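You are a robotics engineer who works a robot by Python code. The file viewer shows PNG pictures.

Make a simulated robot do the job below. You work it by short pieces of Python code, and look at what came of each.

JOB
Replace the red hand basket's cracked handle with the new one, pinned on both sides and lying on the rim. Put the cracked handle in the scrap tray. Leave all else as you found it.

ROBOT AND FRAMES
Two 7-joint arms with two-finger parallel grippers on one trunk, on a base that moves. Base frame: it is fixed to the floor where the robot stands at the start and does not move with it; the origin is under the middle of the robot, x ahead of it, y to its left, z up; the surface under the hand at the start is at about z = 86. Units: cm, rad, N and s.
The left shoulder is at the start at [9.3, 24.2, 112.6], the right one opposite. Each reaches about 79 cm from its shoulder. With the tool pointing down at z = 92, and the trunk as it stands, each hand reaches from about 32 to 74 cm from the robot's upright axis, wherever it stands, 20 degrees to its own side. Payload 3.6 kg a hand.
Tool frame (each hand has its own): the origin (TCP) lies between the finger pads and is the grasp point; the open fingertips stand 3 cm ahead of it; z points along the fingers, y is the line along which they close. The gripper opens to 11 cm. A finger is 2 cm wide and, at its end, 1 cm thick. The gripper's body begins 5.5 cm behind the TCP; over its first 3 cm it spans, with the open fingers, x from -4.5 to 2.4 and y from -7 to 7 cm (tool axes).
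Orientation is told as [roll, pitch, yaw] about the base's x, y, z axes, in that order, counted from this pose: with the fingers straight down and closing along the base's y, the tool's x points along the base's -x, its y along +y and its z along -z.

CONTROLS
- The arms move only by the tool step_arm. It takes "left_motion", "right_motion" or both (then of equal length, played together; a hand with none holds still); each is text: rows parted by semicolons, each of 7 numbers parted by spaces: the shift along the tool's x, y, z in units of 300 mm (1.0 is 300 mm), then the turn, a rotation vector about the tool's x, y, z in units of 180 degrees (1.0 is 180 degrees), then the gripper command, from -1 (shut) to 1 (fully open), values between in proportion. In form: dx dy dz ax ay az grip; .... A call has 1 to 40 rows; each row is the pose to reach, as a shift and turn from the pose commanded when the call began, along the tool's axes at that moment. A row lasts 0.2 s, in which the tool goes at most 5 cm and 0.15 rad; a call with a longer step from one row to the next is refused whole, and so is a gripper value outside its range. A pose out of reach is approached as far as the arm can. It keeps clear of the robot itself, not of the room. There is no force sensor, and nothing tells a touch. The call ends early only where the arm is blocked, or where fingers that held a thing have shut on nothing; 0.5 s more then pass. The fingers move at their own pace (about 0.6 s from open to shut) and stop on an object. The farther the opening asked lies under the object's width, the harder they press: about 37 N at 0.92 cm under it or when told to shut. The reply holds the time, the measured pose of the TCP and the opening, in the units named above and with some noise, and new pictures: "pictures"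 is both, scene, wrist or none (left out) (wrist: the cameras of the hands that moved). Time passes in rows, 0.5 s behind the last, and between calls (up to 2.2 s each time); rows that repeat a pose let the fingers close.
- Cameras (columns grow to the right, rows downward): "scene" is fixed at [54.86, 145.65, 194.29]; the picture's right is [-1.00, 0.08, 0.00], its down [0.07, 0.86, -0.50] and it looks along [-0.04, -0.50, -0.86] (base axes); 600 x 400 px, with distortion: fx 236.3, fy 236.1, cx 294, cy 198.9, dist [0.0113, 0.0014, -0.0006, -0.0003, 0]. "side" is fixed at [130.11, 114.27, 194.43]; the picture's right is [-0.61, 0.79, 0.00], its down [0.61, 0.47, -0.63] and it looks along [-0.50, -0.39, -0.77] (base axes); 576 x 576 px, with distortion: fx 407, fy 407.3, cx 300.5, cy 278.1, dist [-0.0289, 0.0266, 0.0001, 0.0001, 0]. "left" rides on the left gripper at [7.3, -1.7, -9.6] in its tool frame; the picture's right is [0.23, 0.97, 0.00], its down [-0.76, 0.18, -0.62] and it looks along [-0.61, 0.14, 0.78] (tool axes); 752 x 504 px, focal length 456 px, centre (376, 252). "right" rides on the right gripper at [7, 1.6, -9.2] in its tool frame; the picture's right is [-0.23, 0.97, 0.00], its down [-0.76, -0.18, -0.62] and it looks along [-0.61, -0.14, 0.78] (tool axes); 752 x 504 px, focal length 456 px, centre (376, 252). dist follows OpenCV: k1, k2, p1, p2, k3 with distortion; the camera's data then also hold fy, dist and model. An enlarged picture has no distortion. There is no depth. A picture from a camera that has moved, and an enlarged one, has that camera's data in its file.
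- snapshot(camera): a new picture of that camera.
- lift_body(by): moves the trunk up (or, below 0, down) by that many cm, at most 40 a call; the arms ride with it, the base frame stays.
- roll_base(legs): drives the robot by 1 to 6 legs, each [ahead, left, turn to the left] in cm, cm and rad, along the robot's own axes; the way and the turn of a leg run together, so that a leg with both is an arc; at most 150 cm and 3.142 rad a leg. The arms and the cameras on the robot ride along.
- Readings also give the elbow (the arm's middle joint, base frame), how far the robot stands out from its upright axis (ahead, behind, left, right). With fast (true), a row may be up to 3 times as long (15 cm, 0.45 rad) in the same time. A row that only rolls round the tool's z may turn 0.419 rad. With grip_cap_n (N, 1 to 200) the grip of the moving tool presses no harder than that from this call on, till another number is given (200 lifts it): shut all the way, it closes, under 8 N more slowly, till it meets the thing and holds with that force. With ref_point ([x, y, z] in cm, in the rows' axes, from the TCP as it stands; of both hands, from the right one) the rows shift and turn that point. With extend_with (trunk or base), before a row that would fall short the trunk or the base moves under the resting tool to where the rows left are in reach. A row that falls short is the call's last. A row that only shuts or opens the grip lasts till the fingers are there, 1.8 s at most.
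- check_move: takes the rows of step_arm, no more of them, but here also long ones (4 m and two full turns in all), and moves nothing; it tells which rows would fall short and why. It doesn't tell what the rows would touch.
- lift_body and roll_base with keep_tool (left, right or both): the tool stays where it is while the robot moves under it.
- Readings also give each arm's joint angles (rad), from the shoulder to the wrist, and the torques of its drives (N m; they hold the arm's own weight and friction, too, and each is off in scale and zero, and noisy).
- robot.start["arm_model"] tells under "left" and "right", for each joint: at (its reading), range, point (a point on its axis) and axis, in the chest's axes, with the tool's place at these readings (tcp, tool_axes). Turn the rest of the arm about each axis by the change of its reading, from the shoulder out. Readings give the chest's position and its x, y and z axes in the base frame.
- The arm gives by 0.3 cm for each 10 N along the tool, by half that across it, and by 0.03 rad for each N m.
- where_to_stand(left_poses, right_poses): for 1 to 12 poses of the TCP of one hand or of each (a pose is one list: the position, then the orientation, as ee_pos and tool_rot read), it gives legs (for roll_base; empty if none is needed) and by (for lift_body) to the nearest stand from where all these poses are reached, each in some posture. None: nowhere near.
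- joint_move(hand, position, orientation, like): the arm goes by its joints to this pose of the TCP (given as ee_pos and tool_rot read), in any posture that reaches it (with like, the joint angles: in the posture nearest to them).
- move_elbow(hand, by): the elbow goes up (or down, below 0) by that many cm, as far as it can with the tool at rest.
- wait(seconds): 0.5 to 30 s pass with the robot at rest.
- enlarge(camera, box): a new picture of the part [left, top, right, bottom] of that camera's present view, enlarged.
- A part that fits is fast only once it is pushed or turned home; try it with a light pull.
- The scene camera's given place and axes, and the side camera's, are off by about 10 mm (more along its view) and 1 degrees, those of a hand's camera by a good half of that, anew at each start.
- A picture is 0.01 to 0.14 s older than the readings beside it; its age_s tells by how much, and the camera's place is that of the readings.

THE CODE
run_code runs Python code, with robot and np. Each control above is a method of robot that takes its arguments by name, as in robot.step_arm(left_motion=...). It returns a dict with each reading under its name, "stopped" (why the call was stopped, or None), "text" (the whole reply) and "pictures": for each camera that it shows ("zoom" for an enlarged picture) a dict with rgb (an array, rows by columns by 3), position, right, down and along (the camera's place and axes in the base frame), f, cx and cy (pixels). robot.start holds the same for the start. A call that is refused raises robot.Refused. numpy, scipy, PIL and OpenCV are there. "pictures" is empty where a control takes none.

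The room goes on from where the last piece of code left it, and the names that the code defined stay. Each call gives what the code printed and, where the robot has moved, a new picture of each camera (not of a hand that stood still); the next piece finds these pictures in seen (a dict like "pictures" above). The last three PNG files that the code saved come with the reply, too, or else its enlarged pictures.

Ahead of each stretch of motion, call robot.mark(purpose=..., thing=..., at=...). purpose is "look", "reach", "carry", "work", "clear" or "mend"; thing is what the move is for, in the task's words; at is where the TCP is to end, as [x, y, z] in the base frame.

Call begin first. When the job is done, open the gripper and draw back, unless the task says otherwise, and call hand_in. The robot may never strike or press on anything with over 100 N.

Request:
begin()

```text
The code runs in /workdir/runs/start0.
clock: 0.0
left_ee_pos: [46.44, 19.29, 114.79]
left_tool_rot: [0.0, 0.0, 0.0]
left_finger_gap: 11.02
left_joint angles: [2.419, 0.712, -1.737, 1.749, 2.848, -2.166, 1.798]
left_joint torques: [12.32, -2.2, 4.32, -1.93, 0.05, 0.01, -0.1]
left_elbow: [30.02, 42.41, 127.48]
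right_ee_pos: [42.47, -17.52, 115.59]
right_tool_rot: [0.0, 0.003, 0.0]
right_finger_gap: 11.01
right_joint angles: [2.368, 0.724, -1.581, 1.874, -1.831, 2.25, -2.738]
right_joint torques: [13.17, -0.96, 7.55, -3.84, 0.28, 0.05, -0.07]
right_elbow: [30.62, -42.53, 126.47]
trunk travel left (down, up): [-24.3, 52.0]
robot x, y, heading: [-0.22, 0.15, -0.001]
stands out: [51.9, 27.0, 49.3, 48.8]
chest position: [7.38, -0.04, 113.02]
chest axes: [[0.9791, 0.0, -0.2036], [0.0, 1.0, 0.0], [0.2036, 0.0, 0.9791]]
at 0 s; pictures: scene, right, left, side
```

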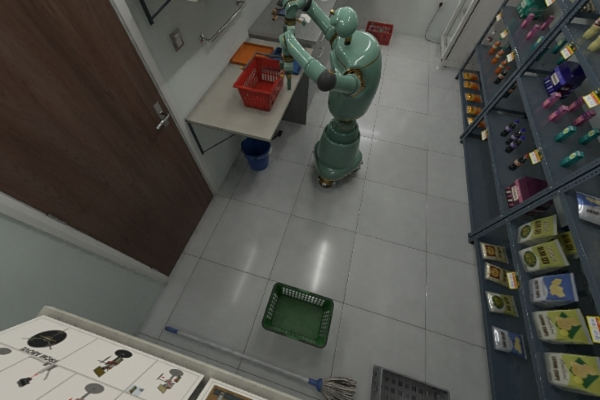

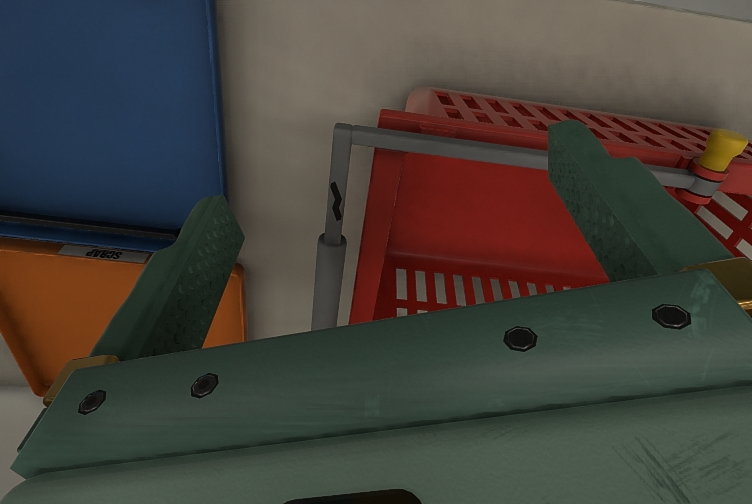

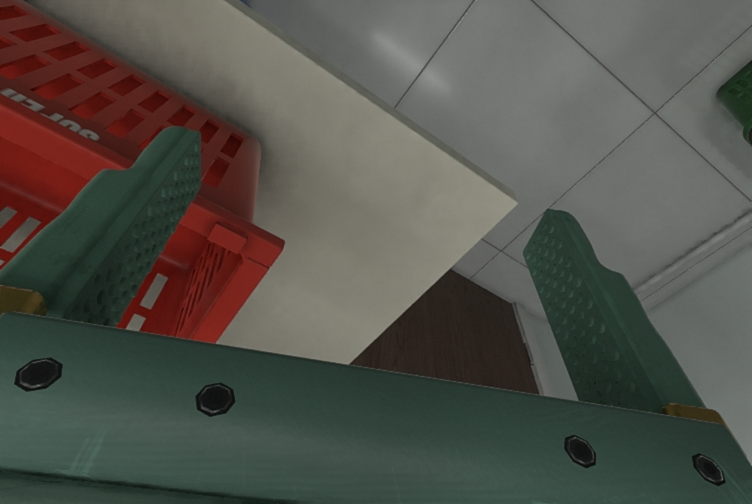

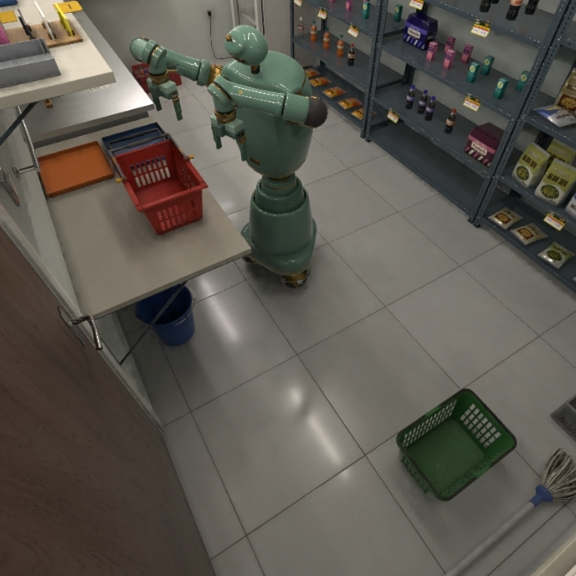

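```python
from PIL import Image
import cv2, json
print(robot.start.keys())
print(robot.start['arm_model'])
def sv(p,name):
    Image.fromarray(np.asarray(p['rgb']).astype(np.uint8)).save(name)
r=robot.enlarge(camera='side',box=[90,110,230,250]); z1=r['pictures']['zoom']; print({k:v for k,v in z1.items() if k!='rgb'}, z1['rgb'].shape)
r=robot.enlarge(camera='scene',box=[215,25,315,125]); z2=r['pictures']['zoom']; print({k:v for k,v in z2.items() if k!='rgb'}, z2['rgb'].shape)
r=robot.enlarge(camera='side',box=[30,100,180,220]); z3=r['pictures']['zoom']
```

```text
dict_keys(['stopped', 'text', 'clock', 'left_ee_pos', 'left_tool_rot', 'left_finger_gap', 'left_joint angles', 'left_joint torques', 'left_elbow', 'right_ee_pos', 'right_tool_rot', 'right_finger_gap', 'right_joint angles', 'right_joint torques', 'right_elbow', 'trunk travel left (down, up)', 'robot x, y, heading', 'stands out', 'chest position', 'chest axes', 'pictures', 'arm_model'])
{'left': {'at': [2.41833, 0.71175, -1.7366, 1.74812, 2.8489, -2.1656, 1.79769], 'range': [[-1.15192, 2.96706], [-0.40143, 2.56563], [-2.56563, 2.56563], [0.03491, 2.51327], [-2.86234, 2.86234], [-2.86234, 2.86234], [-3.00197, 3.00197]], 'point': [[1.93, 17.37, 0.02], [1.93, 24.17, 0.02], [6.62, 30.28, 5.33], [19.16, 42.37, 18.83], [25.05, 36.02, 23.12], [33.92, 19.37, 28.37], [35.04, 19.37, 22.98]], 'axis': [[0.0, -1.0, 0.0], [-0.75, 0.0, 0.6614], [-0.5008, -0.6531, -0.568], [0.6685, 0.125, -0.7332], [-0.4528, 0.8504, -0.2679], [-0.9281, 0.194, 0.3177], [-0.2037, 0.0001, 0.979]], 'slides': [False, False, False, False, False, False, False], 'tcp': [37.79, 19.37, 9.76], 'tool_axes': [[-0.979, -0.0009, -0.2037], [-0.0009, 1.0, -0.0002], [0.2037, -0.0001, -0.979]]}, 'right': {'at': [2.36771, 0.72396, -1.58057, 1.87466, -1.83102, 2.24903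, -2.73842], 'range': [[-1.15192, 2.96706], [-0.40143, 2.56563], [-2.56563, 2.56563], [0.03491, 2.51327], [-2.86234, 2.86234], [-2.86234, 2.86234], [-3.00197, 3.00197]], 'point': [[1.93, -17.37, 0.02], [1.93, -24.17, 0.02], [6.83, -30.37, 5.03], [19.62, -42.65, 18.11], [24.18, -35.43, 22.64], [29.88, -17.55, 28.22], [31.0, -17.55, 22.84]], 'axis': [[0.0, -1.0, 0.0], [0.7157, 0.0, -0.6984], [0.5232, -0.6624, 0.5361], [-0.7111, 0.0073, 0.703], [0.2915, 0.913, 0.2854], [-0.2311, 0.7963, -0.5589], [0.2033, -0.0002, -0.9791]], 'slides': [False, False, False, False, False, False, False], 'tcp': [33.75, -17.55, 9.62], 'tool_axes': [[-0.9791, -0.0003, -0.2033], [-0.0003, 1.0, -0.0002], [0.2033, -0.0002, -0.9791]]}}
{'position': array([130.11, 114.27, 194.43]), 'right': array([-0.613 ,  0.7901,  0.    ]), 'down': array([ 0.6107,  0.4738, -0.6345]), 'along': array([-0.5013, -0.389 , -0.7729]), 'f': 1655.9, 'cx': 863.0, 'cy': 689.7, 'age_s': 0.056} (576, 576, 3)
{'position': array([ 54.86, 145.65, 194.29]), 'right': array([-0.9971,  0.0758,  0.    ]), 'down': array([ 0.0655,  0.8615, -0.5036]), 'along': array([-0.0382, -0.5021, -0.8639]), 'f': 944.2, 'cx': 415.4, 'cy': 690.1, 'age_s': 0.074} (396, 600, 3)
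at 0 s; pictures: 002_zoom.png, 003_zoom.png, 004_zoom.png
```

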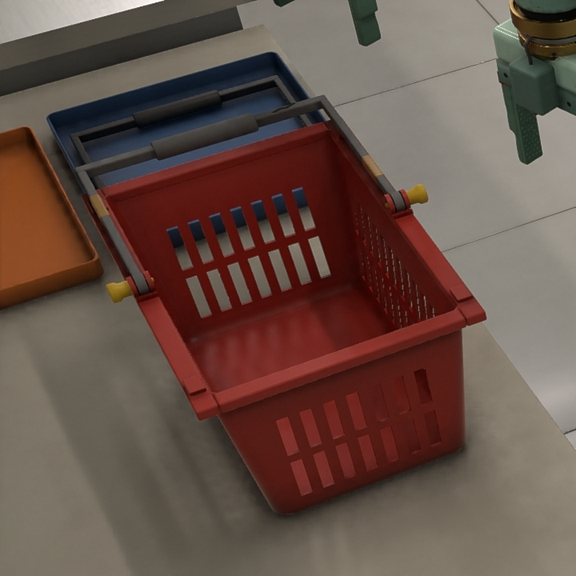

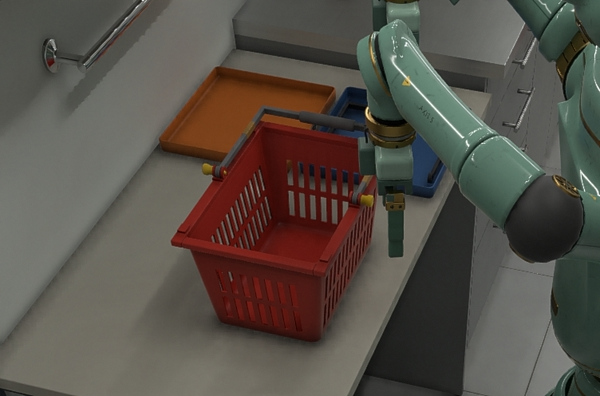

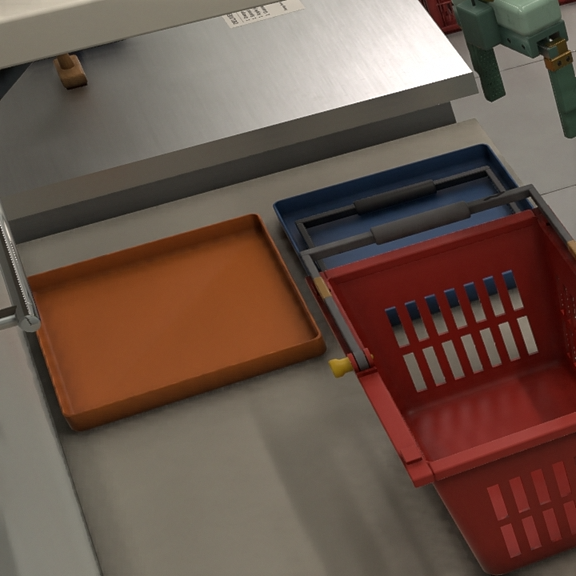

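```python
def enl(cam,box):
    r=robot.enlarge(camera=cam,box=box); return r['pictures']['zoom']
a=enl('side',[108,164,140,196]); b=enl('side',[172,142,204,174]); c=enl('right',[652,110,752,230])
```

```text
at 0 s; pictures: 005_zoom.png, 006_zoom.png, 007_zoom.png
```

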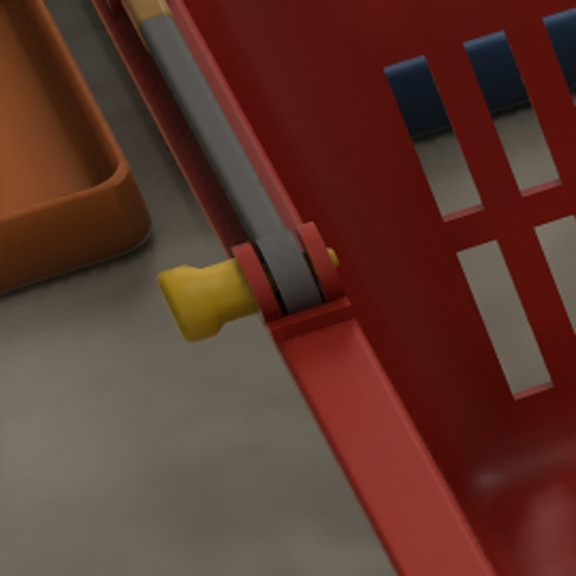

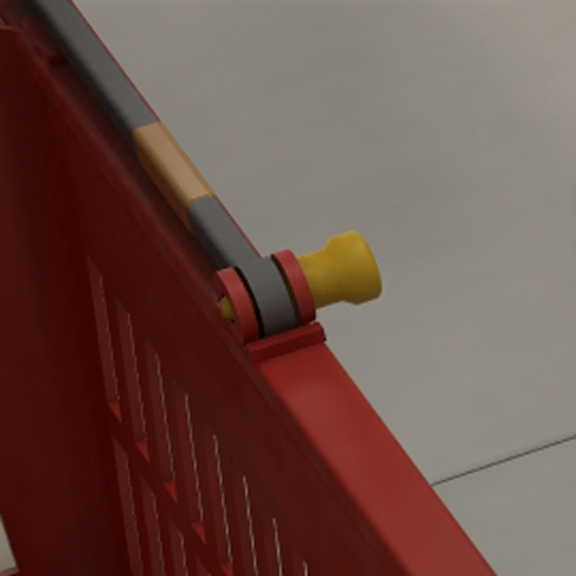

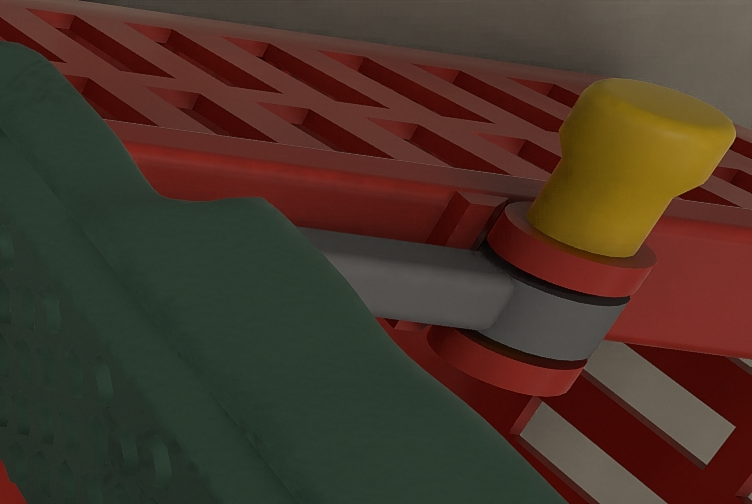

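```python
pa,pb,pc=a,b,c
def cd(p): return {k:v for k,v in p.items() if k!='rgb'}
for p in (pa,pb,pc): print(cd(p))
S0=robot.start['pictures']
for k in S0: print(k,cd(S0[k]))
d=enl('scene',[226,66,286,106]); e=enl('side',[98,116,178,176]); f_=enl('right',[0,150,260,330])
for p in (d,e,f_): print(cd(p))
```

```text
{'position': array([130.11, 114.27, 194.43]), 'right': array([-0.613 ,  0.7901,  0.    ]), 'down': array([ 0.6107,  0.4738, -0.6345]), 'along': array([-0.5013, -0.389 , -0.7729]), 'f': 6185.8, 'cx': 2986.1, 'cy': 1786.8, 'age_s': 0.056}
{'position': array([130.11, 114.27, 194.43]), 'right': array([-0.613 ,  0.7901,  0.    ]), 'down': array([ 0.6107,  0.4738, -0.6345]), 'along': array([-0.5013, -0.389 , -0.7729]), 'f': 6185.8, 'cx': 2005.7, 'cy': 2119.6, 'age_s': 0.056}
{'position': array([ 35.48, -15.89, 124.68]), 'right': array([ 0.2254,  0.9742, -0.001 ]), 'down': array([ 0.7625, -0.1758,  0.6226]), 'along': array([ 0.6064, -0.1411, -0.7825]), 'f': 1913.8, 'cx': -827.2, 'cy': 596.4, 'age_s': 0.049}
scene {'position': array([ 54.86, 145.65, 194.29]), 'right': array([-0.9971,  0.0758,  0.    ]), 'down': array([ 0.0655,  0.8615, -0.5036]), 'along': array([-0.0382, -0.5021, -0.8639]), 'f': 236.3, 'cx': 294.0, 'cy': 198.9, 'fy': 236.1, 'dist': array([ 0.0113,  0.0014, -0.0006, -0.0003,  0.    ]), 'model': 'radial', 'age_s': 0.074}
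right {'position': array([ 35.48, -15.89, 124.68]), 'right': array([ 0.2254,  0.9742, -0.001 ]), 'down': array([ 0.7625, -0.1758,  0.6226]), 'along': array([ 0.6064, -0.1411, -0.7825]), 'f': 455.7, 'cx': 376.0, 'cy': 252.0, 'age_s': 0.049}
left {'position': array([ 39.2 ,  17.56, 124.34]), 'right': array([-2.284e-01,  9.735e-01, -1.000e-04]), 'down': array([0.7612, 0.1786, 0.6234]), 'along': array([ 0.6069,  0.1423, -0.7819]), 'f': 455.7, 'cx': 376.0, 'cy': 252.0, 'age_s': 0.051}
side {'position': array([130.11, 114.27, 194.43]), 'right': array([-0.613 ,  0.7901,  0.    ]), 'down': array([ 0.6107,  0.4738, -0.6345]), 'along': array([-0.5013, -0.389 , -0.7729]), 'f': 407.0, 'cx': 300.5, 'cy': 278.1, 'fy': 407.3, 'dist': array([-0.0289,  0.0266,  0.0001,  0.0001,  0.    ]), 'model': 'radial', 'age_s': 0.056}
{'position': array([ 54.86, 145.65, 194.29]), 'right': array([-0.9971,  0.0758,  0.    ]), 'down': array([ 0.0655,  0.8615, -0.5036]), 'along': array([-0.0382, -0.5021, -0.8639]), 'f': 2350.8, 'cx': 676.2, 'cy': 1316.9, 'age_s': 0.074}
{'position': array([130.11, 114.27, 194.43]), 'right': array([-0.613 ,  0.7901,  0.    ]), 'down': array([ 0.6107,  0.4738, -0.6345]), 'along': array([-0.5013, -0.389 , -0.7729]), 'f': 2890.6, 'cx': 1449.2, 'cy': 1231.2, 'age_s': 0.056}
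{'position': array([ 35.48, -15.89, 124.68]), 'right': array([ 0.2254,  0.9742, -0.001 ]), 'down': array([ 0.7625, -0.1758,  0.6226]), 'along': array([ 0.6064, -0.1411, -0.7825]), 'f': 1275.8, 'cx': 1052.8, 'cy': 285.6, 'age_s': 0.049}
at 0 s; pictures: 008_zoom.png, 009_zoom.png, 010_zoom.png
```

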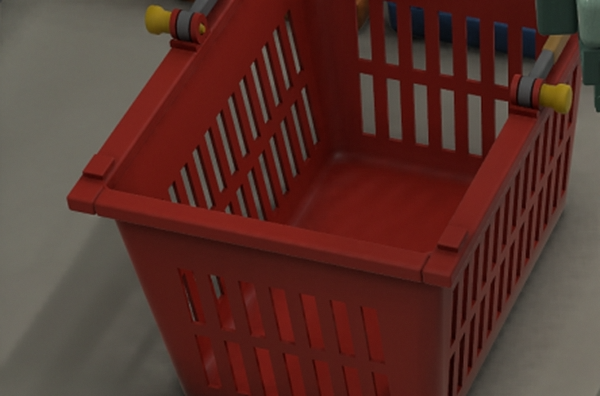

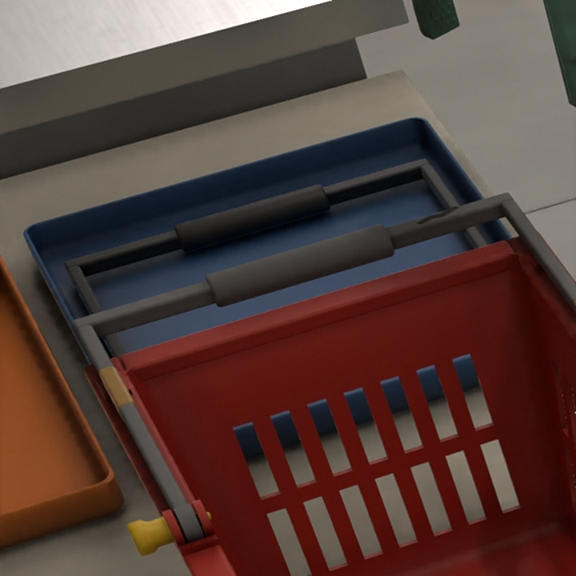

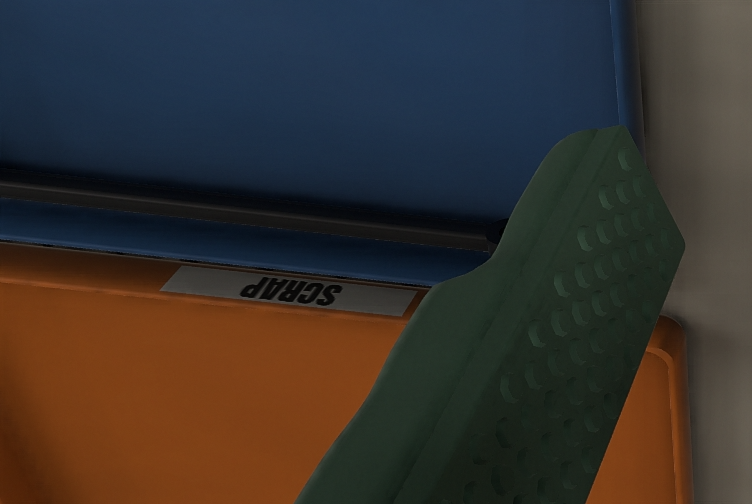

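```python
pd_,pe,pf=d,e,f_
def ray(p,u,v):
    if 'dist' in p:
        K=np.array([[p['f'],0,p['cx']],[0,p['fy'],p['cy']],[0,0,1]])
        x,y=cv2.undistortPoints(np.array([[[u,v]]],float),K,np.array(p['dist']))[0,0]
    else:
        x=(u-p['cx'])/p['f']; y=(v-p['cy'])/p['f']
    d=np.array(p['along'])+x*np.array(p['right'])+y*np.array(p['down'])
    return np.array(p['position'],float), d/np.linalg.norm(d)
def proj(p,X):
    d=np.array(X,float)-p['position']; z=d@p['along']
    return np.stack([p['cx']+p['f']*(d@p['right'])/z, p['cy']+p['f']*(d@p['down'])/z],-1)
def tri(*obs):
    A=np.zeros((3,3));b=np.zeros(3);R=[ray(*o) for o in obs]
    for o,d in R:
        M=np.eye(3)-np.outer(d,d);A+=M;b+=M@o
    X=np.linalg.solve(A,b)
    return X.round(2),[round(float(np.linalg.norm(np.cross(X-o,d))),2) for o,d in R]
def onz(p,u,v,z):
    o,d=ray(p,u,v); return (o+d*(z-o[2])/d[2]).round(2)
print('near eye',tri((pb,268,298),(pd_,526,92),(pc,555,315)))
print('near eye',tri((pb,268,298),(pd_,526,92)))
print('near eye',tri((pb,268,298),(pc,555,315)),tri((pd_,526,92),(pc,555,315)))
print('far eye',tri((pa,289,275),(pd_,186,25)))
print('near head end',tri((pb,370,265),(pd_,570,99),(pc,662,108)))
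print('far head end',tri((pa,175,305),(pd_,149,18)))
print('handle near corner',tri((pe,505,200),(S0['right'],343,131)))
print('handle far corner',tri((pe,84,326),(z2,264,110)))
print('rim corner near-left',tri((z1,486,316),(pd_,450,280),(S0['left'],284,241)))
print('rim corner far-left',tri((z1,197,414),(pd_,68,198)))
print('table corner',tri((S0['side'],250,250),(S0['scene'],270,139),(S0['left'],518,202)))
print('orange corners',tri((z3,255,215),(z2,335,89)),tri((z3,68,417),(z2,160,138)),tri((z3,325,338),(S0['right'],241,266)))
print('blue corners',tri((z3,274,205),(z2,348,88)))
for n,uv in dict(a=(426,163),b=(72,265),g1=(178,238),g2=(326,198)).items(): print(n,onz(pe,*uv,87.5))
for n,uv in dict(a=(422,119),b=(25,230)).items(): print('blue',n,onz(pe,*uv,88.5))
```

```text
near eye (array([ 52.42,  -1.  , 103.03]), [1.37, 1.42, 0.55])
near eye (array([ 53.35,   1.36, 104.83]), [1.15, 1.15])
near eye (array([ 51.29,  -1.83, 103.72]), [0.07, 0.07]) (array([ 53.13,  -0.6 , 101.95]), [0.49, 0.49])
far eye (array([ 75.23,  -7.25, 104.85]), [0.98, 0.98])
near head end (array([ 49.66,  -0.28, 102.88]), [1.3, 1.38, 0.51])
far head end (array([ 77.64,  -8.14, 104.96]), [1.04, 1.04])
handle near corner (array([ 44.28, -19.84, 104.19]), [0.52, 0.52])
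handle far corner (array([ 67.99, -25.94, 104.53]), [1.27, 1.27])
rim corner near-left (array([ 57.93,  16.  , 101.66]), [1.19, 1.34, 0.54])
rim corner far-left (array([ 82.24,   8.85, 103.72]), [0.92, 0.92])
table corner (array([60.78, 37.2 , 85.19]), [0.77, 1.05, 0.68])
orange corners (array([ 55.63, -62.67,  88.77]), [1.4, 1.4]) (array([ 90.49, -44.92,  89.54]), [0.88, 0.88]) (array([ 63.69, -37.98,  87.56]), [0.92, 0.92])
blue corners (array([ 52.92, -62.71,  88.82]), [1.38, 1.38])
a [ 28.83 -53.3   87.5 ]
b [ 51.29 -61.87  87.5 ]
g1 [ 45.02 -59.02  87.5 ]
g2 [ 35.85 -55.17  87.5 ]
blue a [ 26.25 -56.43  88.5 ]
blue b [ 51.44 -66.21  88.5 ]
at 0 s; pictures: none, as the robot has not moved
```

```python
r=robot.snapshot(camera='left'); print(r.keys()); print(r['text'])
for i in range(4):
    r=robot.snapshot(camera='left'); print(cd(r['pictures']['left']))
lf1=enl('left',[0,110,300,340]); lf2=enl('left',[452,195,752,425]); 
rb=enl('side',[120,20,340,300])
print(cd(lf1),cd(lf2),cd(rb))
```

```text
dict_keys(['stopped', 'text', 'taken', 'pictures'])
taken
{'position': array([ 39.2 ,  17.56, 124.34]), 'right': array([-2.284e-01,  9.735e-01, -1.000e-04]), 'down': array([0.7612, 0.1786, 0.6234]), 'along': array([ 0.6069,  0.1423, -0.7819]), 'f': 455.7, 'cx': 376.0, 'cy': 252.0, 'age_s': 0.051}
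{'position': array([ 39.2 ,  17.56, 124.34]), 'right': array([-2.284e-01,  9.735e-01, -1.000e-04]), 'down': array([0.7612, 0.1786, 0.6234]), 'along': array([ 0.6069,  0.1423, -0.7819]), 'f': 455.7, 'cx': 376.0, 'cy': 252.0, 'age_s': 0.051}
{'position': array([ 39.2 ,  17.56, 124.34]), 'right': array([-2.284e-01,  9.735e-01, -1.000e-04]), 'down': array([0.7612, 0.1786, 0.6234]), 'along': array([ 0.6069,  0.1423, -0.7819]), 'f': 455.7, 'cx': 376.0, 'cy': 252.0, 'age_s': 0.051}
{'position': array([ 39.2 ,  17.56, 124.34]), 'right': array([-2.284e-01,  9.735e-01, -1.000e-04]), 'down': array([0.7612, 0.1786, 0.6234]), 'along': array([ 0.6069,  0.1423, -0.7819]), 'f': 455.7, 'cx': 376.0, 'cy': 252.0, 'age_s': 0.051}
{'position': array([ 39.2 ,  17.56, 124.34]), 'right': array([-2.284e-01,  9.735e-01, -1.000e-04]), 'down': array([0.7612, 0.1786, 0.6234]), 'along': array([ 0.6069,  0.1423, -0.7819]), 'f': 998.5, 'cx': 823.9, 'cy': 311.2, 'age_s': 0.051} {'position': array([ 39.2 ,  17.56, 124.34]), 'right': array([-2.284e-01,  9.735e-01, -1.000e-04]), 'down': array([0.7612, 0.1786, 0.6234]), 'along': array([ 0.6069,  0.1423, -0.7819]), 'f': 998.5, 'cx': -71.9, 'cy': 124.9, 'age_s': 0.051} {'position': array([130.11, 114.27, 194.43]), 'right': array([-0.613 ,  0.7901,  0.    ]), 'down': array([ 0.6107,  0.4738, -0.6345]), 'along': array([-0.5013, -0.389 , -0.7729]), 'f': 831.4, 'cx': 433.2, 'cy': 531.0, 'age_s': 0.056}
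at 0 s; pictures: 016_zoom.png, 017_zoom.png, 018_zoom.png
```

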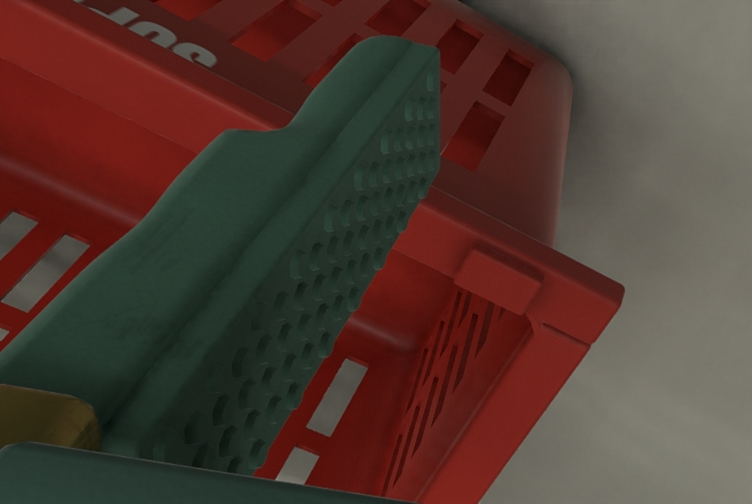

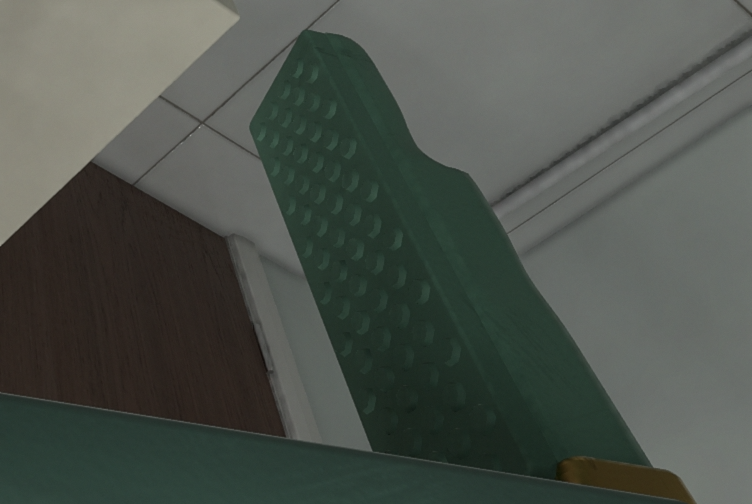

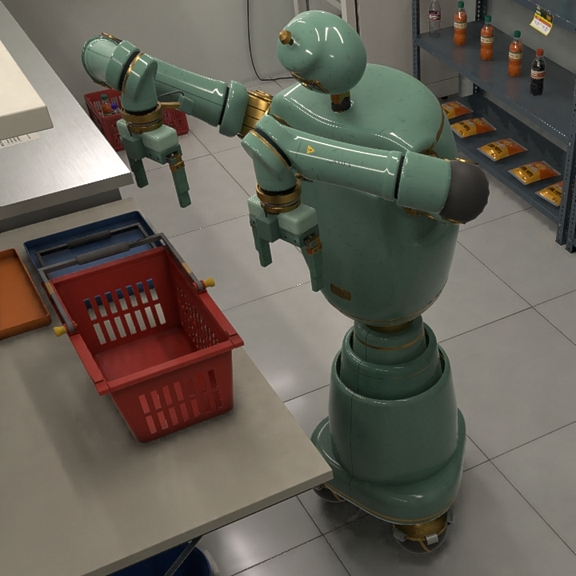

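```python
rf1=enl('right',[40,180,340,410]); rf2=enl('right',[452,100,752,330]); sf=enl('side',[145,75,255,170])
```

```text
at 0 s; pictures: 019_zoom.png, 020_zoom.png, 021_zoom.png
```

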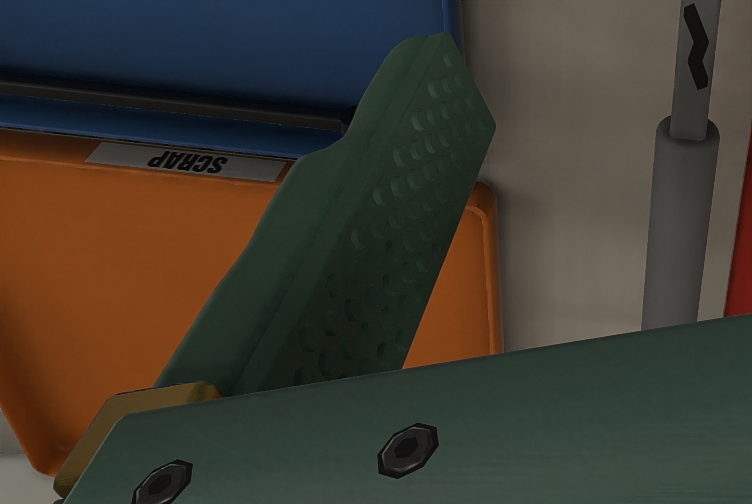

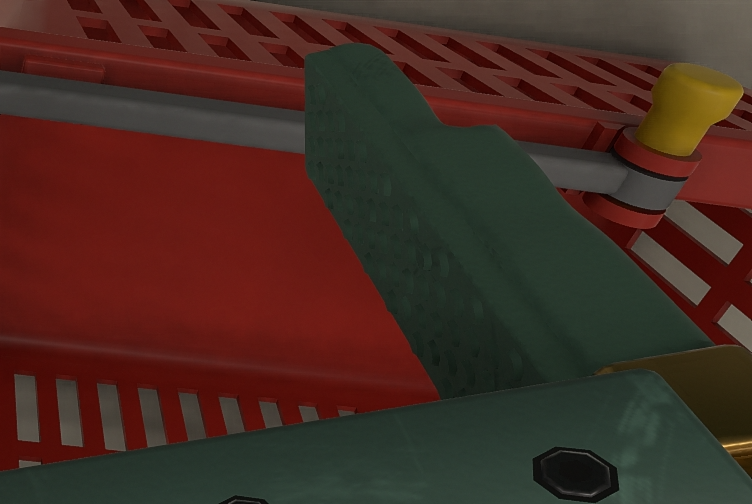

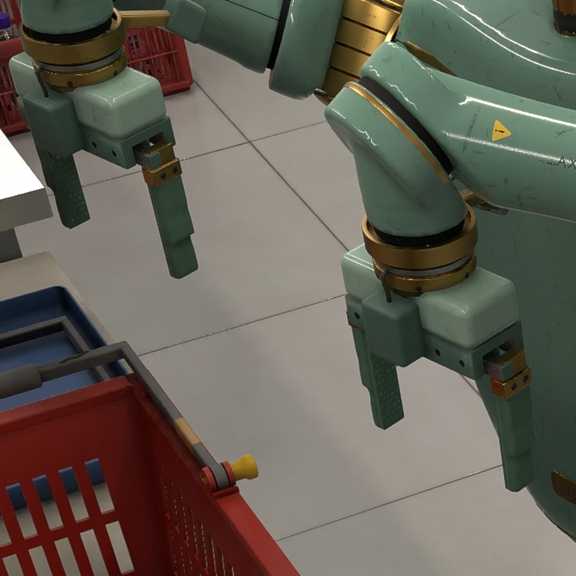

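```python
from scipy.spatial.transform import Rotation as Rot, Slerp
from scipy.optimize import least_squares
R0=np.diag([-1.,1,-1])
def rpy2R(rpy): return Rot.from_euler('xyz',rpy).as_matrix()@R0
def R2rpy(R): return Rot.from_matrix(R@R0.T).as_euler('xyz')
ST=robot.start
def pose(st,h): return np.array(st[h+'_ee_pos'],float), rpy2R(st[h+'_tool_rot'])
def camR(p):
    M=np.stack([p['right'],p['down'],p['along']],1); U,_,V=np.linalg.svd(M); return U@V
MN={}
for h in ('left','right'):
    P,R=pose(ST,h); p=S0[h]
    MN[h]=(R.T@(p['position']-P), R.T@camR(p)); print(h,MN[h][0].round(3),MN[h][1].T.round(4))
def toolray(h,p,u,v):
    d=MN[h][1]@np.array([(u-p['cx'])/p['f'],(v-p['cy'])/p['f'],1]); return MN[h][0],d/np.linalg.norm(d)
for h,p,u,v,y in [('left',lf1,438,47,-5.5),('left',lf1,440,168,-5.5),('left',lf2,305,30,5.5),('left',lf2,249,127,5.5),('right',rf1,449,32,-5.5),('right',rf1,496,127,-5.5),('right',rf2,306,56,5.5),('right',rf2,306,172,5.5)]:
    o,d=toolray(h,p,u,v); print(h,(o+d*(3-o[2])/d[2]).round(2))
def darkc(p,u,v,r=30):
    g=np.asarray(p['rgb']).astype(float); 
    x0,y0=max(0,u-r),max(0,v-r); s=g[y0:v+r,x0:u+r]
    m=((s[...,1]-s[...,0])<8).astype(np.uint8)
    m=cv2.morphologyEx(m,cv2.MORPH_CLOSE,np.ones((3,3)))
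    n,l,stt,c=cv2.connectedComponentsWithStats(m); k=l[v-y0,u-x0]
    return (c[k]+[x0,y0]).round(1),stt[k,4]
for h,L in dict(left=[(38,374),(215,398),(580,451),(708,469)],right=[(92,402),(204,385),(520,338),(671,316)]).items():
    for u,v in L:
        c,a=darkc(S0[h],u,v); o,d=toolray(h,S0[h],*c); print(h,c,a,(o+d*(1.3-o[0])/d[0]).round(2))
sg=enl('scene',[272,0,312,95]); sg2=enl('scene',[272,62,312,95])
```

```text
left [ 7.24 -1.73 -9.55] [[ 2.284e-01  9.736e-01  1.000e-04]
 [-7.612e-01  1.786e-01 -6.234e-01]
 [-6.069e-01  1.423e-01  7.819e-01]]
right [ 7.017  1.63  -9.069] [[-2.254e-01  9.743e-01  3.000e-04]
 [-7.607e-01 -1.758e-01 -6.249e-01]
 [-6.088e-01 -1.411e-01  7.807e-01]]
left [ 0.69 -5.46  3.  ]
left [-1.19 -5.44  3.  ]
left [0.55 5.62 3.  ]
left [-1.36  5.59  3.  ]
right [ 0.87 -4.63  3.  ]
right [-0.83 -4.65  3.  ]
right [0.91 5.13 3.  ]
right [-0.8   5.13  3.  ]
left [ 38.2 374.1] 1090 [ 1.3  -4.95 -5.82]
left [214.8 399.1] 958 [ 1.3  -2.65 -5.86]
left [579.5 450.9] 651 [ 1.3   2.92 -5.93]
left [708.  469.1] 573 [ 1.3   5.2  -5.96]
right [ 91.7 401.9] 422 [ 1.3  -4.79 -4.49]
right [204.  385.2] 475 [ 1.3  -2.66 -4.49]
right [519.9 338.5] 635 [ 1.3   2.55 -4.48]
right [670.8 316.2] 729 [ 1.3   4.71 -4.47]
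at 0 s; pictures: 022_zoom.png, 023_zoom.png
```

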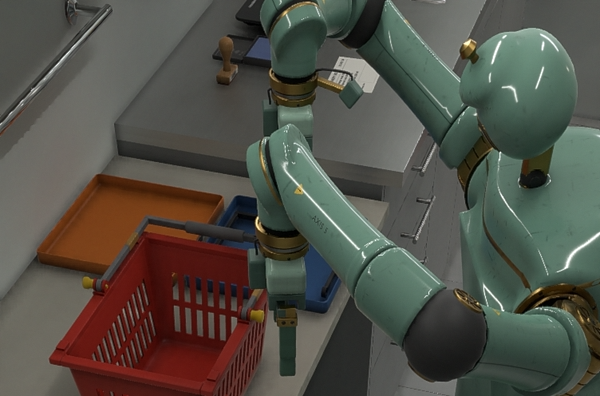

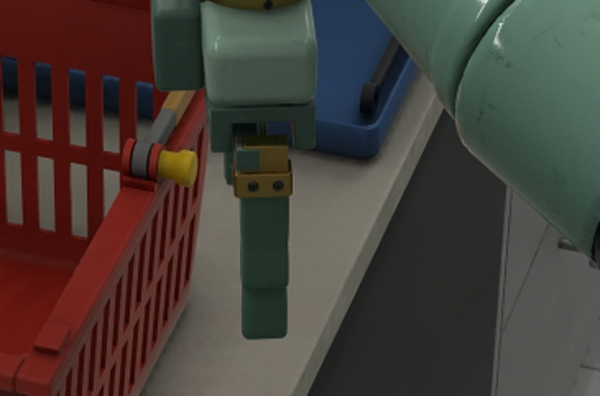

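```python
MN['left']=(np.array([7.28,-1.71,-9.58]),MN['left'][1]); MN['right']=(np.array([7.0,1.63,-9.17]),MN['right'][1])
CAMS=['left','right','side','scene']
DL={c:np.zeros(6) for c in CAMS}
def campose(c,p,D=None):
    d=(D or DL)[c]; R=camR(p); return p['position']+R@d[:3], R@Rot.from_rotvec(d[3:]).as_matrix()
def mount(c,D=None):
    d=(D or DL)[c]; t,R=MN[c]; return t+R@d[:3], R@Rot.from_rotvec(d[3:]).as_matrix()
def nrm(p,u,v):
    if 'dist' in p:
        K=np.array([[p['f'],0,p['cx']],[0,p['fy'],p['cy']],[0,0,1]])
        return cv2.undistortPoints(np.array([[[u,v]]],float),K,np.array(p['dist']))[0,0]
    return np.array([(u-p['cx'])/p['f'],(v-p['cy'])/p['f']])
def pj(t,R,X):
    q=R.T@(X-t); return q[:2]/q[2]
TIP=[('left',lf1,438,47,1,-1),('left',lf1,440,168,-1,-1),('left',lf2,305,30,1,1),('left',lf2,249,127,-1,1),('right',rf1,449,32,1,-1),('right',rf1,496,127,-1,-1),('right',rf2,306,56,1,1),('right',rf2,306,172,-1,1)]
SCR=dict(left=[(38.2,374.1),(214.8,399.1),(579.5,450.9),(708,469.1)],right=[(91.7,401.9),(204,385.2),(519.9,338.5),(670.8,316.2)])
EDG=[('left',lf2,373,451,-1,1),('left',lf1,254,473,-1,-1),('right',rf1,403,368,-1,-1),('right',rf2,441,399,-1,1)]
Lp,LR=pose(ST,'left');Rp,RR=pose(ST,'right')
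KN=[('side',sf,390,425,Lp+LR@[0,-5.5,3]),('side',sf,522,488,Lp+LR@[0,6.4,3]),('side',sf,79,224,Rp+RR@[0,-5.5,3]),('side',sf,186,274,Rp+RR@[0,6.4,3]),('scene',sg2,264,338,Lp+LR@[0,6.4,3])]
OB={'neye':[('side',pb,268,298),('scene',pd_,526,92),('right',pc,555,305)],
'feye':[('side',pa,289,275),('scene',pd_,186,25)],
'nhead':[('side',pb,366,265),('scene',pd_,569,99),('right',pc,662,106)],
'fhead':[('side',pa,177,305),('scene',pd_,150,18)],
'hnc':[('side',pe,505,200),('right',S0['right'],343,131)],
'hfc':[('side',pe,84,326),('scene',z2,264,110)],
'rnl':[('side',z1,486,314),('scene',pd_,450,277),('left',lf1,624,288)],
'rfl':[('side',z1,197,412),('scene',pd_,68,198)],
'padn':[('side',z1,462,293),('scene',pd_,453,236),('left',lf1,498,283)],
'padf':[('side',z1,195,385),('scene',pd_,99,165)],
'tc':[('side',rb,333,472),('scene',S0['scene'],270,139),('left',lf2,240,17)],
'o1':[('side',z3,255,215),('scene',z2,335,89)],'o2':[('side',z3,68,417),('scene',z2,160,138)],'o3':[('side',z3,324,338),('right',rf1,493,188)],
'b1':[('side',z3,274,205),('scene',z2,348,88)],
'tr':[('side',pe,402,71),('scene',z2,491,93)],
}
def solveBA():
    names=list(OB); X0=[tri(*[o[1:] for o in OB[n]])[0] for n in names]
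    x0=np.concatenate([np.zeros(24),[0.95,1.3,-5.5,2.9,5.3],np.ravel(X0)])
    def res(x):
        D={c:x[6*i:6*i+6] for i,c in enumerate(CAMS)}; w,xs,zs,y1,y2=x[24:29]; X=dict(zip(names,x[29:].reshape(-1,3))); r=[]
        for c in CAMS:
            s=0.6 if c in('left','right') else 1
            r+=list(D[c]/(s*np.array([.7,.7,1.5,.012,.012,.012])))
        for h,p,u,v,sx,sy in TIP: r+=list((pj(*mount(h,D),np.array([sx*w,sy*5.5,3]))-nrm(p,u,v))*p['f']/2)
        for h,p,u,v,sx,sy in EDG:
            a=pj(*mount(h,D),np.array([sx*w,sy*5.5,3]));b=pj(*mount(h,D),np.array([sx*w,sy*5.5,-3]));q=nrm(p,u,v)-a;e=(b-a)/np.linalg.norm(b-a)
            r.append((q[0]*e[1]-q[1]*e[0])*p['f']/5)
        for h in SCR:
            for (u,v),y in zip(SCR[h],(-y2,-y1,y1,y2)): r+=list((pj(*mount(h,D),np.array([xs,y,zs]))-nrm(S0[h],u,v))*456/.6)
        for c,p,u,v,P in KN: r+=list((pj(*campose(c,p,D),P)-nrm(p,u,v))*p['f']/3)
        for n in names:
            for c,p,u,v in OB[n]:
                t,R=campose(c,p,D); dd=np.linalg.norm(X[n]-t)
                r+=list((pj(t,R,X[n])-nrm(p,u,v))/np.hypot(1.5/p['f'],0.12/dd))
        for a_,b_ in [('neye','feye'),('nhead','fhead'),('neye','nhead'),('hnc','hfc'),('rnl','rfl'),('padn','padf'),('o1','o2'),('o1','o3'),('tc','tr')]: r.append((X[a_][2]-X[b_][2])/.1)
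        r.append((X['tc'][2]-86)/.5)
        return np.array(r)
    s=least_squares(res,x0,loss='soft_l1'); x=s.x
    for i,c in enumerate(CAMS): DL[c]=x[6*i:6*i+6]; print(c,DL[c].round(4))
    print(x[24:29].round(2),'cost',s.cost,len(s.fun),np.abs(s.fun).max())
    return dict(zip(names,x[29:].reshape(-1,3)))
XP=solveBA()
for n in XP: print(n,XP[n].round(2))
dv=XP['feye']-XP['neye']; print(np.linalg.norm(dv),np.degrees(np.arctan2(dv[1],dv[0])))
dv=XP['tc']-XP['tr']; print(np.degrees(np.arctan2(-dv[0],dv[1])))
```

```text
left [ 0.1302 -0.3471 -0.1255 -0.0062 -0.0071 -0.0118]
right [-1.3770e-01  3.5740e-01 -1.5972e+00  7.3000e-03 -7.2000e-03  1.1000e-03]
side [-6.250e-01 -2.132e-01  7.087e-01 -4.000e-04  6.100e-03  4.600e-03]
scene [ 0.0352 -0.6399 -0.3727  0.0063  0.0167 -0.0023]
[ 0.96  2.32 -6.22  2.49  4.54] cost 18.756902924647733 154 3.235284360608964
neye [ 51.04  -1.17 103.85]
feye [ 73.18  -9.78 103.85]
nhead [ 48.41  -0.4  103.8 ]
fhead [ 75.53 -10.87 103.83]
hnc [ 43.63 -19.89 103.98]
hfc [ 65.8  -28.41 103.97]
rnl [ 56.55  15.87 102.61]
rfl [ 80.35   6.41 102.63]
padn [ 56.36  12.74 103.32]
padf [ 78.47   4.17 103.3 ]
tc [59.57 36.65 85.77]
o1 [ 52.77 -66.02  87.79]
o2 [ 88.22 -48.67  87.8 ]
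o3 [ 62.71 -37.8   87.79]
b1 [ 49.95 -66.26  87.69]
tr [ 19.28 -66.03  85.77]
23.754477940131615 -21.258509963221453
-21.42414081499846
at 0 s; pictures: none, as the robot has not moved
```

```python
TH=np.radians(-21.3); Q=Rot.from_euler('z',TH).as_matrix()
def T(X): return np.asarray(X,float)@Q
def W(x): return Q@np.asarray(x,float)
def cray(c,p,u,v):
    t,R=campose(c,p); d=R@np.append(nrm(p,u,v),1); return t,d/np.linalg.norm(d)
def conz(c,p,u,v,z):
    o,d=cray(c,p,u,v); return T(o+d*(z-o[2])/d[2]).round(2)
def ctri(*obs):
    A=np.zeros((3,3));b=np.zeros(3);R=[cray(*o) for o in obs]
    for o,d in R:
        M=np.eye(3)-np.outer(d,d);A+=M;b+=M@o
    X=np.linalg.solve(A,b)
    return T(X).round(2),[round(float(np.linalg.norm(np.cross(X-o,d))),2) for o,d in R]
def cproj(c,p,x):
    q=pj(*campose(c,p),W(x)); return np.array([p['cx'],p['cy']])+p['f']*q
for n in XP: print(n,T(XP[n]).round(2))
for n,uv in dict(a=(426,163),b=(72,265)).items(): print(n,conz('side',pe,*uv,87.6))
for n,uv in dict(g1=(178,238),g2=(326,198)).items(): print(n,conz('side',pe,*uv,87.2))
for n,uv in dict(g1=(212,290),g2=(389,242)).items(): print('old',n,conz('side',pe,*uv,103.8))
for n,uv in dict(a=(422,119),b=(25,230)).items(): print('blue',n,conz('side',pe,*uv,87.8))
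print('blue near-left',conz('scene',sg2,378,130,87.8),'new eye',conz('scene',sg2,369,97,87.2))
print('orange far-right',conz('scene',z2,218,67,87.8))
print('wall',conz('scene',z2,234,50,85.8),conz('scene',z2,0,345,85.8))
print('rail',ctri(('scene',z2,50,56),('side',S0['side'],12,170)),ctri(('scene',z2,82,68),('side',z3,30,322)))
print('counter corner',ctri(('scene',sg,404,168),('side',z3,473,72)))
print('shelf',[conz('side',S0['side'],112,72,z) for z in (130,140,150)])
print('bucket',ctri(('scene',S0['scene'],259,163),('side',S0['side'],176,335)))
print('wheel',conz('side',rb,425,545,3),conz('side',rb,325,490,3))
w1=enl('side',[0,0,200,220]); w2=enl('scene',[130,0,380,200])
```

```text
neye [ 47.98  17.45 103.85]
feye [ 71.73  17.47 103.85]
nhead [ 45.25  17.21 103.8 ]
fhead [ 74.32  17.31 103.83]
hnc [ 47.87  -2.68 103.98]
hfc [ 71.63  -2.56 103.97]
rnl [ 46.92  35.33 102.61]
rfl [ 72.54  35.16 102.63]
padn [ 47.89  32.34 103.32]
padf [ 71.59  32.39 103.3 ]
tc [42.19 55.79 85.77]
o1 [ 73.15 -42.34  87.79]
o2 [ 99.87 -13.3   87.8 ]
o3 [ 72.16 -12.44  87.79]
b1 [ 70.61 -43.59  87.69]
tr [ 41.95 -54.51  85.77]
a [ 45.1  -38.34  87.6 ]
b [ 68.99 -38.29  87.6 ]
g1 [ 62.09 -38.6   87.2 ]
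g2 [ 52.18 -38.29  87.2 ]
old g1 [ 64.71  -2.73 103.8 ]
old g2 [ 54.87  -2.33 103.8 ]
blue a [ 43.54 -43.62  87.8 ]
blue b [ 70.59 -43.72  87.8 ]
blue near-left [ 43.51 -14.49  87.8 ] new eye [ 45.31 -18.73  87.2 ]
orange far-right [ 99.7  -42.56  87.8 ]
wall [101.02 -54.05  85.8 ] [101.82  48.47  85.8 ]
rail (array([102.52,  10.42, 114.23]), [0.62, 0.62]) (array([ 95.36,  13.16, 114.2 ]), [0.1, 0.1])
counter corner (array([ 40.  , -56.99,  91.08]), [0.37, 0.37])
shelf [array([ 60.54,  -6.41, 130.  ]), array([ 63.57,  18.47, 140.  ]), array([ 66.6 ,  43.36, 150.  ])]
bucket (array([76.98, 11.97, -3.45]), [1.43, 1.43])
wheel [ 3.02 22.5   3.  ] [ 18.31 -12.18   3.  ]
at 0 s; pictures: 024_zoom.png, 025_zoom.png
```

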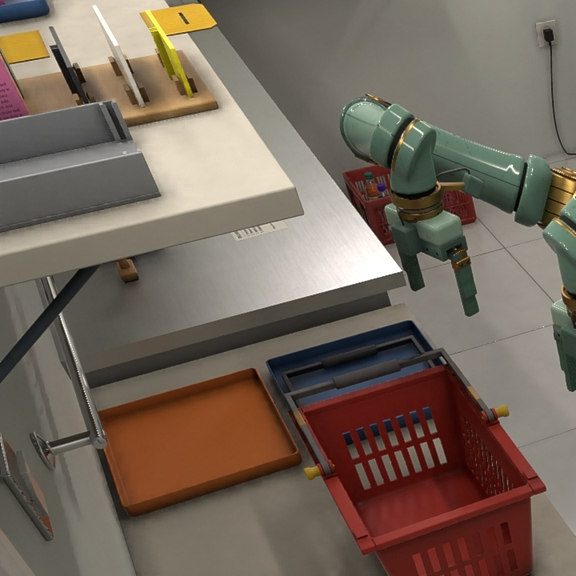

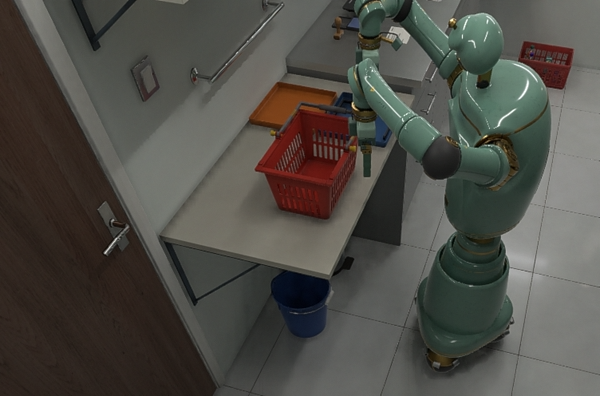

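```python
def Rt(yaw=0,lean_u=0,lean_v=0):
    # tool orientation in table axes: yaw about z, then turn about u, then about v (deg)
    return Rot.from_euler('y',lean_v,degrees=True).as_matrix()@Rot.from_euler('x',lean_u,degrees=True).as_matrix()@Rot.from_euler('z',yaw,degrees=True).as_matrix()@R0
def wp(x,R): return list(map(float,W(x)))+list(map(float,R2rpy(Q@R)))
LP=[([45.7,17.4,106],Rt()),([42,17.4,106],Rt()),([58,45,89],Rt()),([78,17.4,106],Rt())]
RP=[([71.7,12.5,104.7],Rt(90,10)),([48,12.5,104.7],Rt(90,10)),([59.9,-2.6,106],Rt(0,0,-20)),([85.3,-37.5,89.3],Rt(0,0,-20)),([57,-38.4,89.3],Rt()),([59.9,-2.6,106],Rt())]
print(Rt(90,10)[:,2],Rt(90,10)[:,0],Rt(0,0,-20)[:,2])
r=robot.where_to_stand(left_poses=[wp(*p) for p in LP],right_poses=[wp(*p) for p in RP]); print(r['text'])
o,d=cray('scene',w2,96,48); o,d=T(o),T(d); print('bracket',o+d*(102-o[0])/d[0])
def rowstr(P0,R0_,P,R,g):
    d=R0_.T@(np.array(P)-P0)/30; a=Rot.from_matrix(R0_.T@R).as_rotvec()/np.pi
    return ' '.join('%.5f'%x for x in (*d,*a,g))
def emu(h,poses,base):
    P0,Rr=pose(ST,h); Z=Rot.from_euler('z',-base[2],degrees=True).as_matrix()
    rows=[rowstr(P0,Rr,Z@(np.array(x)-[base[0],base[1],0]),Z@R,1) for x,R in poses]
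    return robot.check_move(**{h+'_motion':';'.join(rows)})['text']
for base in [(15,-5,0),(13,-3,0),(16,0,0)]:
    print(base); print(' L',emu('left',LP,base)); print(' R',emu('right',RP,base))
```

```text
[ 0.          0.17364818 -0.98480775] [-2.22044605e-16 -9.84807753e-01 -1.73648178e-01] [ 0.34202014  0.         -0.93969262]
legs: [[15.0, -7.5, 0.0], [0.0, 0.0, -0.262]]
by: -10.0
bracket [102.          47.34202367 136.82119012]
(15, -5, 0)
 L left hand would fall short: row 2, 3 (row 2: joint 4 at its end (1 is at the shoulder); short by 3.1 cm and 0.0 rad; another posture of the arm reaches the last pose; with extend_with the robot looks for a place from which the rows are in reach)
 R right hand would fall short: row 1, 2, 3, 4 (row 1: joint 7 at its end (1 is at the shoulder); short by 26.3 cm and 1.065 rad; another posture of the arm reaches the last pose; with extend_with the robot looks for a place from which the rows are in reach)
(13, -3, 0)
 L left hand would fall short: row 2, 3 (row 2: joint 4 at its end (1 is at the shoulder); short by 0.9 cm and 0.0 rad; another posture of the arm reaches the last pose; with extend_with the robot looks for a place from which the rows are in reach)
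 R right hand would fall short: row 1, 2, 3, 4, 5 (row 1: joint 7 at its end (1 is at the shoulder); short by 26.5 cm and 1.1 rad; another posture of the arm reaches the last pose; with extend_with the robot looks for a place from which the rows are in reach)
(16, 0, 0)
 L left hand would fall short: row 2, 3 (row 2: joint 4 at its end (1 is at the shoulder); short by 3.1 cm and 0.0 rad; another posture of the arm reaches the last pose; with extend_with the robot looks for a place from which the rows are in reach)
 R right hand would fall short: row 1, 2, 3, 4, 5 (row 1: joint 7 at its end (1 is at the shoulder); short by 23.4 cm and 1.082 rad; another posture of the arm reaches the last pose; with extend_with the robot looks for a place from which the rows are in reach)
at 0 s; pictures: scene, side
```

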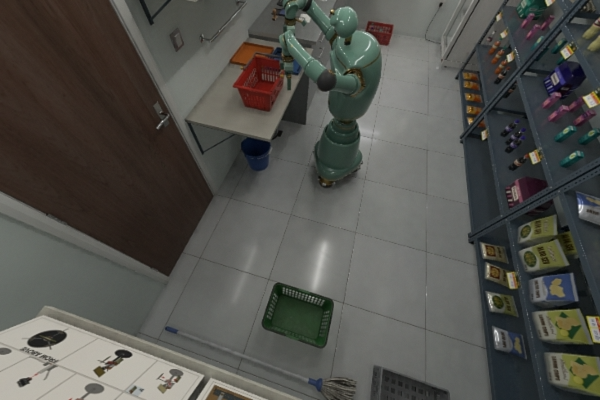

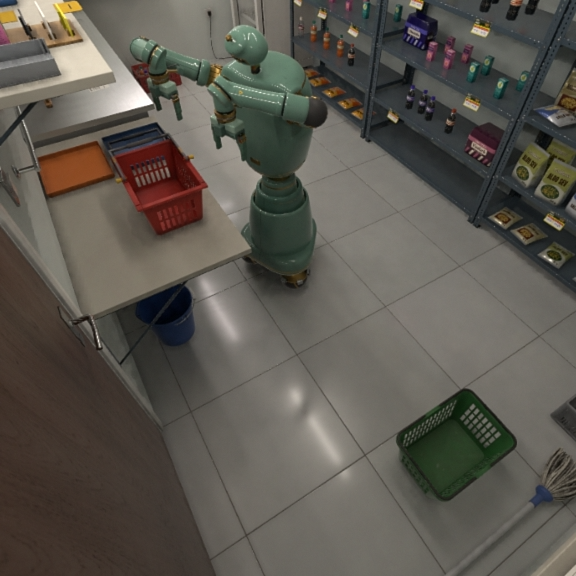

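```python
AM=ST['arm_model']
def fk(h,q):
    m=AM[h]; R=np.eye(3); t=np.zeros(3); pts=[];ax=[]
    for i in range(7):
        p=np.array(m['point'][i]); a=np.array(m['axis'][i]); a=a/np.linalg.norm(a)
        pts.append(R@p+t); ax.append(R@a)
        Ri=Rot.from_rotvec(a*(q[i]-m['at'][i])).as_matrix(); t=R@(p-Ri@p)+t; R=R@Ri
    return R@np.array(m['tcp'])+t, R@np.array(m['tool_axes']).T, np.array(pts), np.array(ax)
for h in ('left','right'):
    q=np.array(AM[h]['at'])
    for q4 in (0.035,0.2,0.4,0.6,2.3,2.51):
        q[3]=q4; _,_,pts,_=fk(h,q); print(h,q4,np.linalg.norm(pts[5]-pts[1]).round(1),end='; ')
    print()
LP=[([45.7,17.4,106],Rt()),([42,17.4,106],Rt()),([42,45,106],Rt()),([58,45,106],Rt()),([58,45,89],Rt()),([58,45,110],Rt()),([74,17.4,110],Rt()),([78,17.4,106],Rt())]
RP=[([71.7,12.5,104.7],Rt(-90,15)),([48,12.5,104.7],Rt(-90,15)),([58.5,-2.6,106],Rt(0,0,-20)),([84,-37.5,100],Rt(0,0,-20)),([84,-37.5,89.3],Rt(0,0,-20)),([57,-38.4,89.3],Rt()),([59.9,-2.6,110],Rt())]
out=[]
for bu in range(8,21):
  for bv in range(-20,11):
    for hd in range(-25,30,5):
        Z=Rot.from_euler('z',hd,degrees=True).as_matrix(); m=99
        for sg_,PP in ((1,LP),(-1,RP)):
            sh=np.array([bu,bv,0])+Z@[9.3,24.2*sg_,112.6]
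            for x,R in PP:
                dd=np.linalg.norm(np.array(x)-19*R[:,2]-sh); m=min(m,60.5-dd,dd-24.5)
        out.append((round(m,2),bu,bv,hd))
out.sort(reverse=True); print(out[:12]); 
for hd in (-10,-5,0,5,10,15,20): print([o for o in out if o[3]==hd][:3])
```

```text
left 0.035 60.1; left 0.2 60.3; left 0.4 60.0; left 0.6 59.0; left 2.3 29.9; left 2.51 24.3; 
right 0.035 60.1; right 0.2 60.3; right 0.4 60.0; right 0.6 59.0; right 2.3 29.9; right 2.51 24.3; 
[(np.float64(1.96), 18, 6, 10), (np.float64(1.94), 15, 5, 5), (np.float64(1.85), 17, 4, 10), (np.float64(1.84), 14, 7, 0), (np.float64(1.8), 16, 6, 5), (np.float64(1.77), 13, 6, 0), (np.float64(1.72), 15, 6, 5), (np.float64(1.7), 18, 5, 10), (np.float64(1.64), 17, 5, 10), (np.float64(1.6), 13, 5, 0), (np.float64(1.58), 16, 7, 5), (np.float64(1.58), 15, 4, 5)]
[(np.float64(-1.48), 15, 9, -10), (np.float64(-1.62), 14, 8, -10), (np.float64(-1.95), 14, 9, -10)]
[(np.float64(0.27), 14, 8, -5), (np.float64(-0.03), 13, 6, -5), (np.float64(-0.08), 14, 7, -5)]
[(np.float64(1.84), 14, 7, 0), (np.float64(1.77), 13, 6, 0), (np.float64(1.6), 13, 5, 0)]
[(np.float64(1.94), 15, 5, 5), (np.float64(1.8), 16, 6, 5), (np.float64(1.72), 15, 6, 5)]
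[(np.float64(1.96), 18, 6, 10), (np.float64(1.85), 17, 4, 10), (np.float64(1.7), 18, 5, 10)]
[(np.float64(1.54), 19, 3, 15), (np.float64(1.44), 19, 2, 15), (np.float64(1.3), 18, 0, 15)]
[(np.float64(1.19), 20, -2, 20), (np.float64(1.16), 20, -1, 20), (np.float64(0.96), 20, -3, 20)]
at 0 s; pictures: none, as the robot has not moved
```

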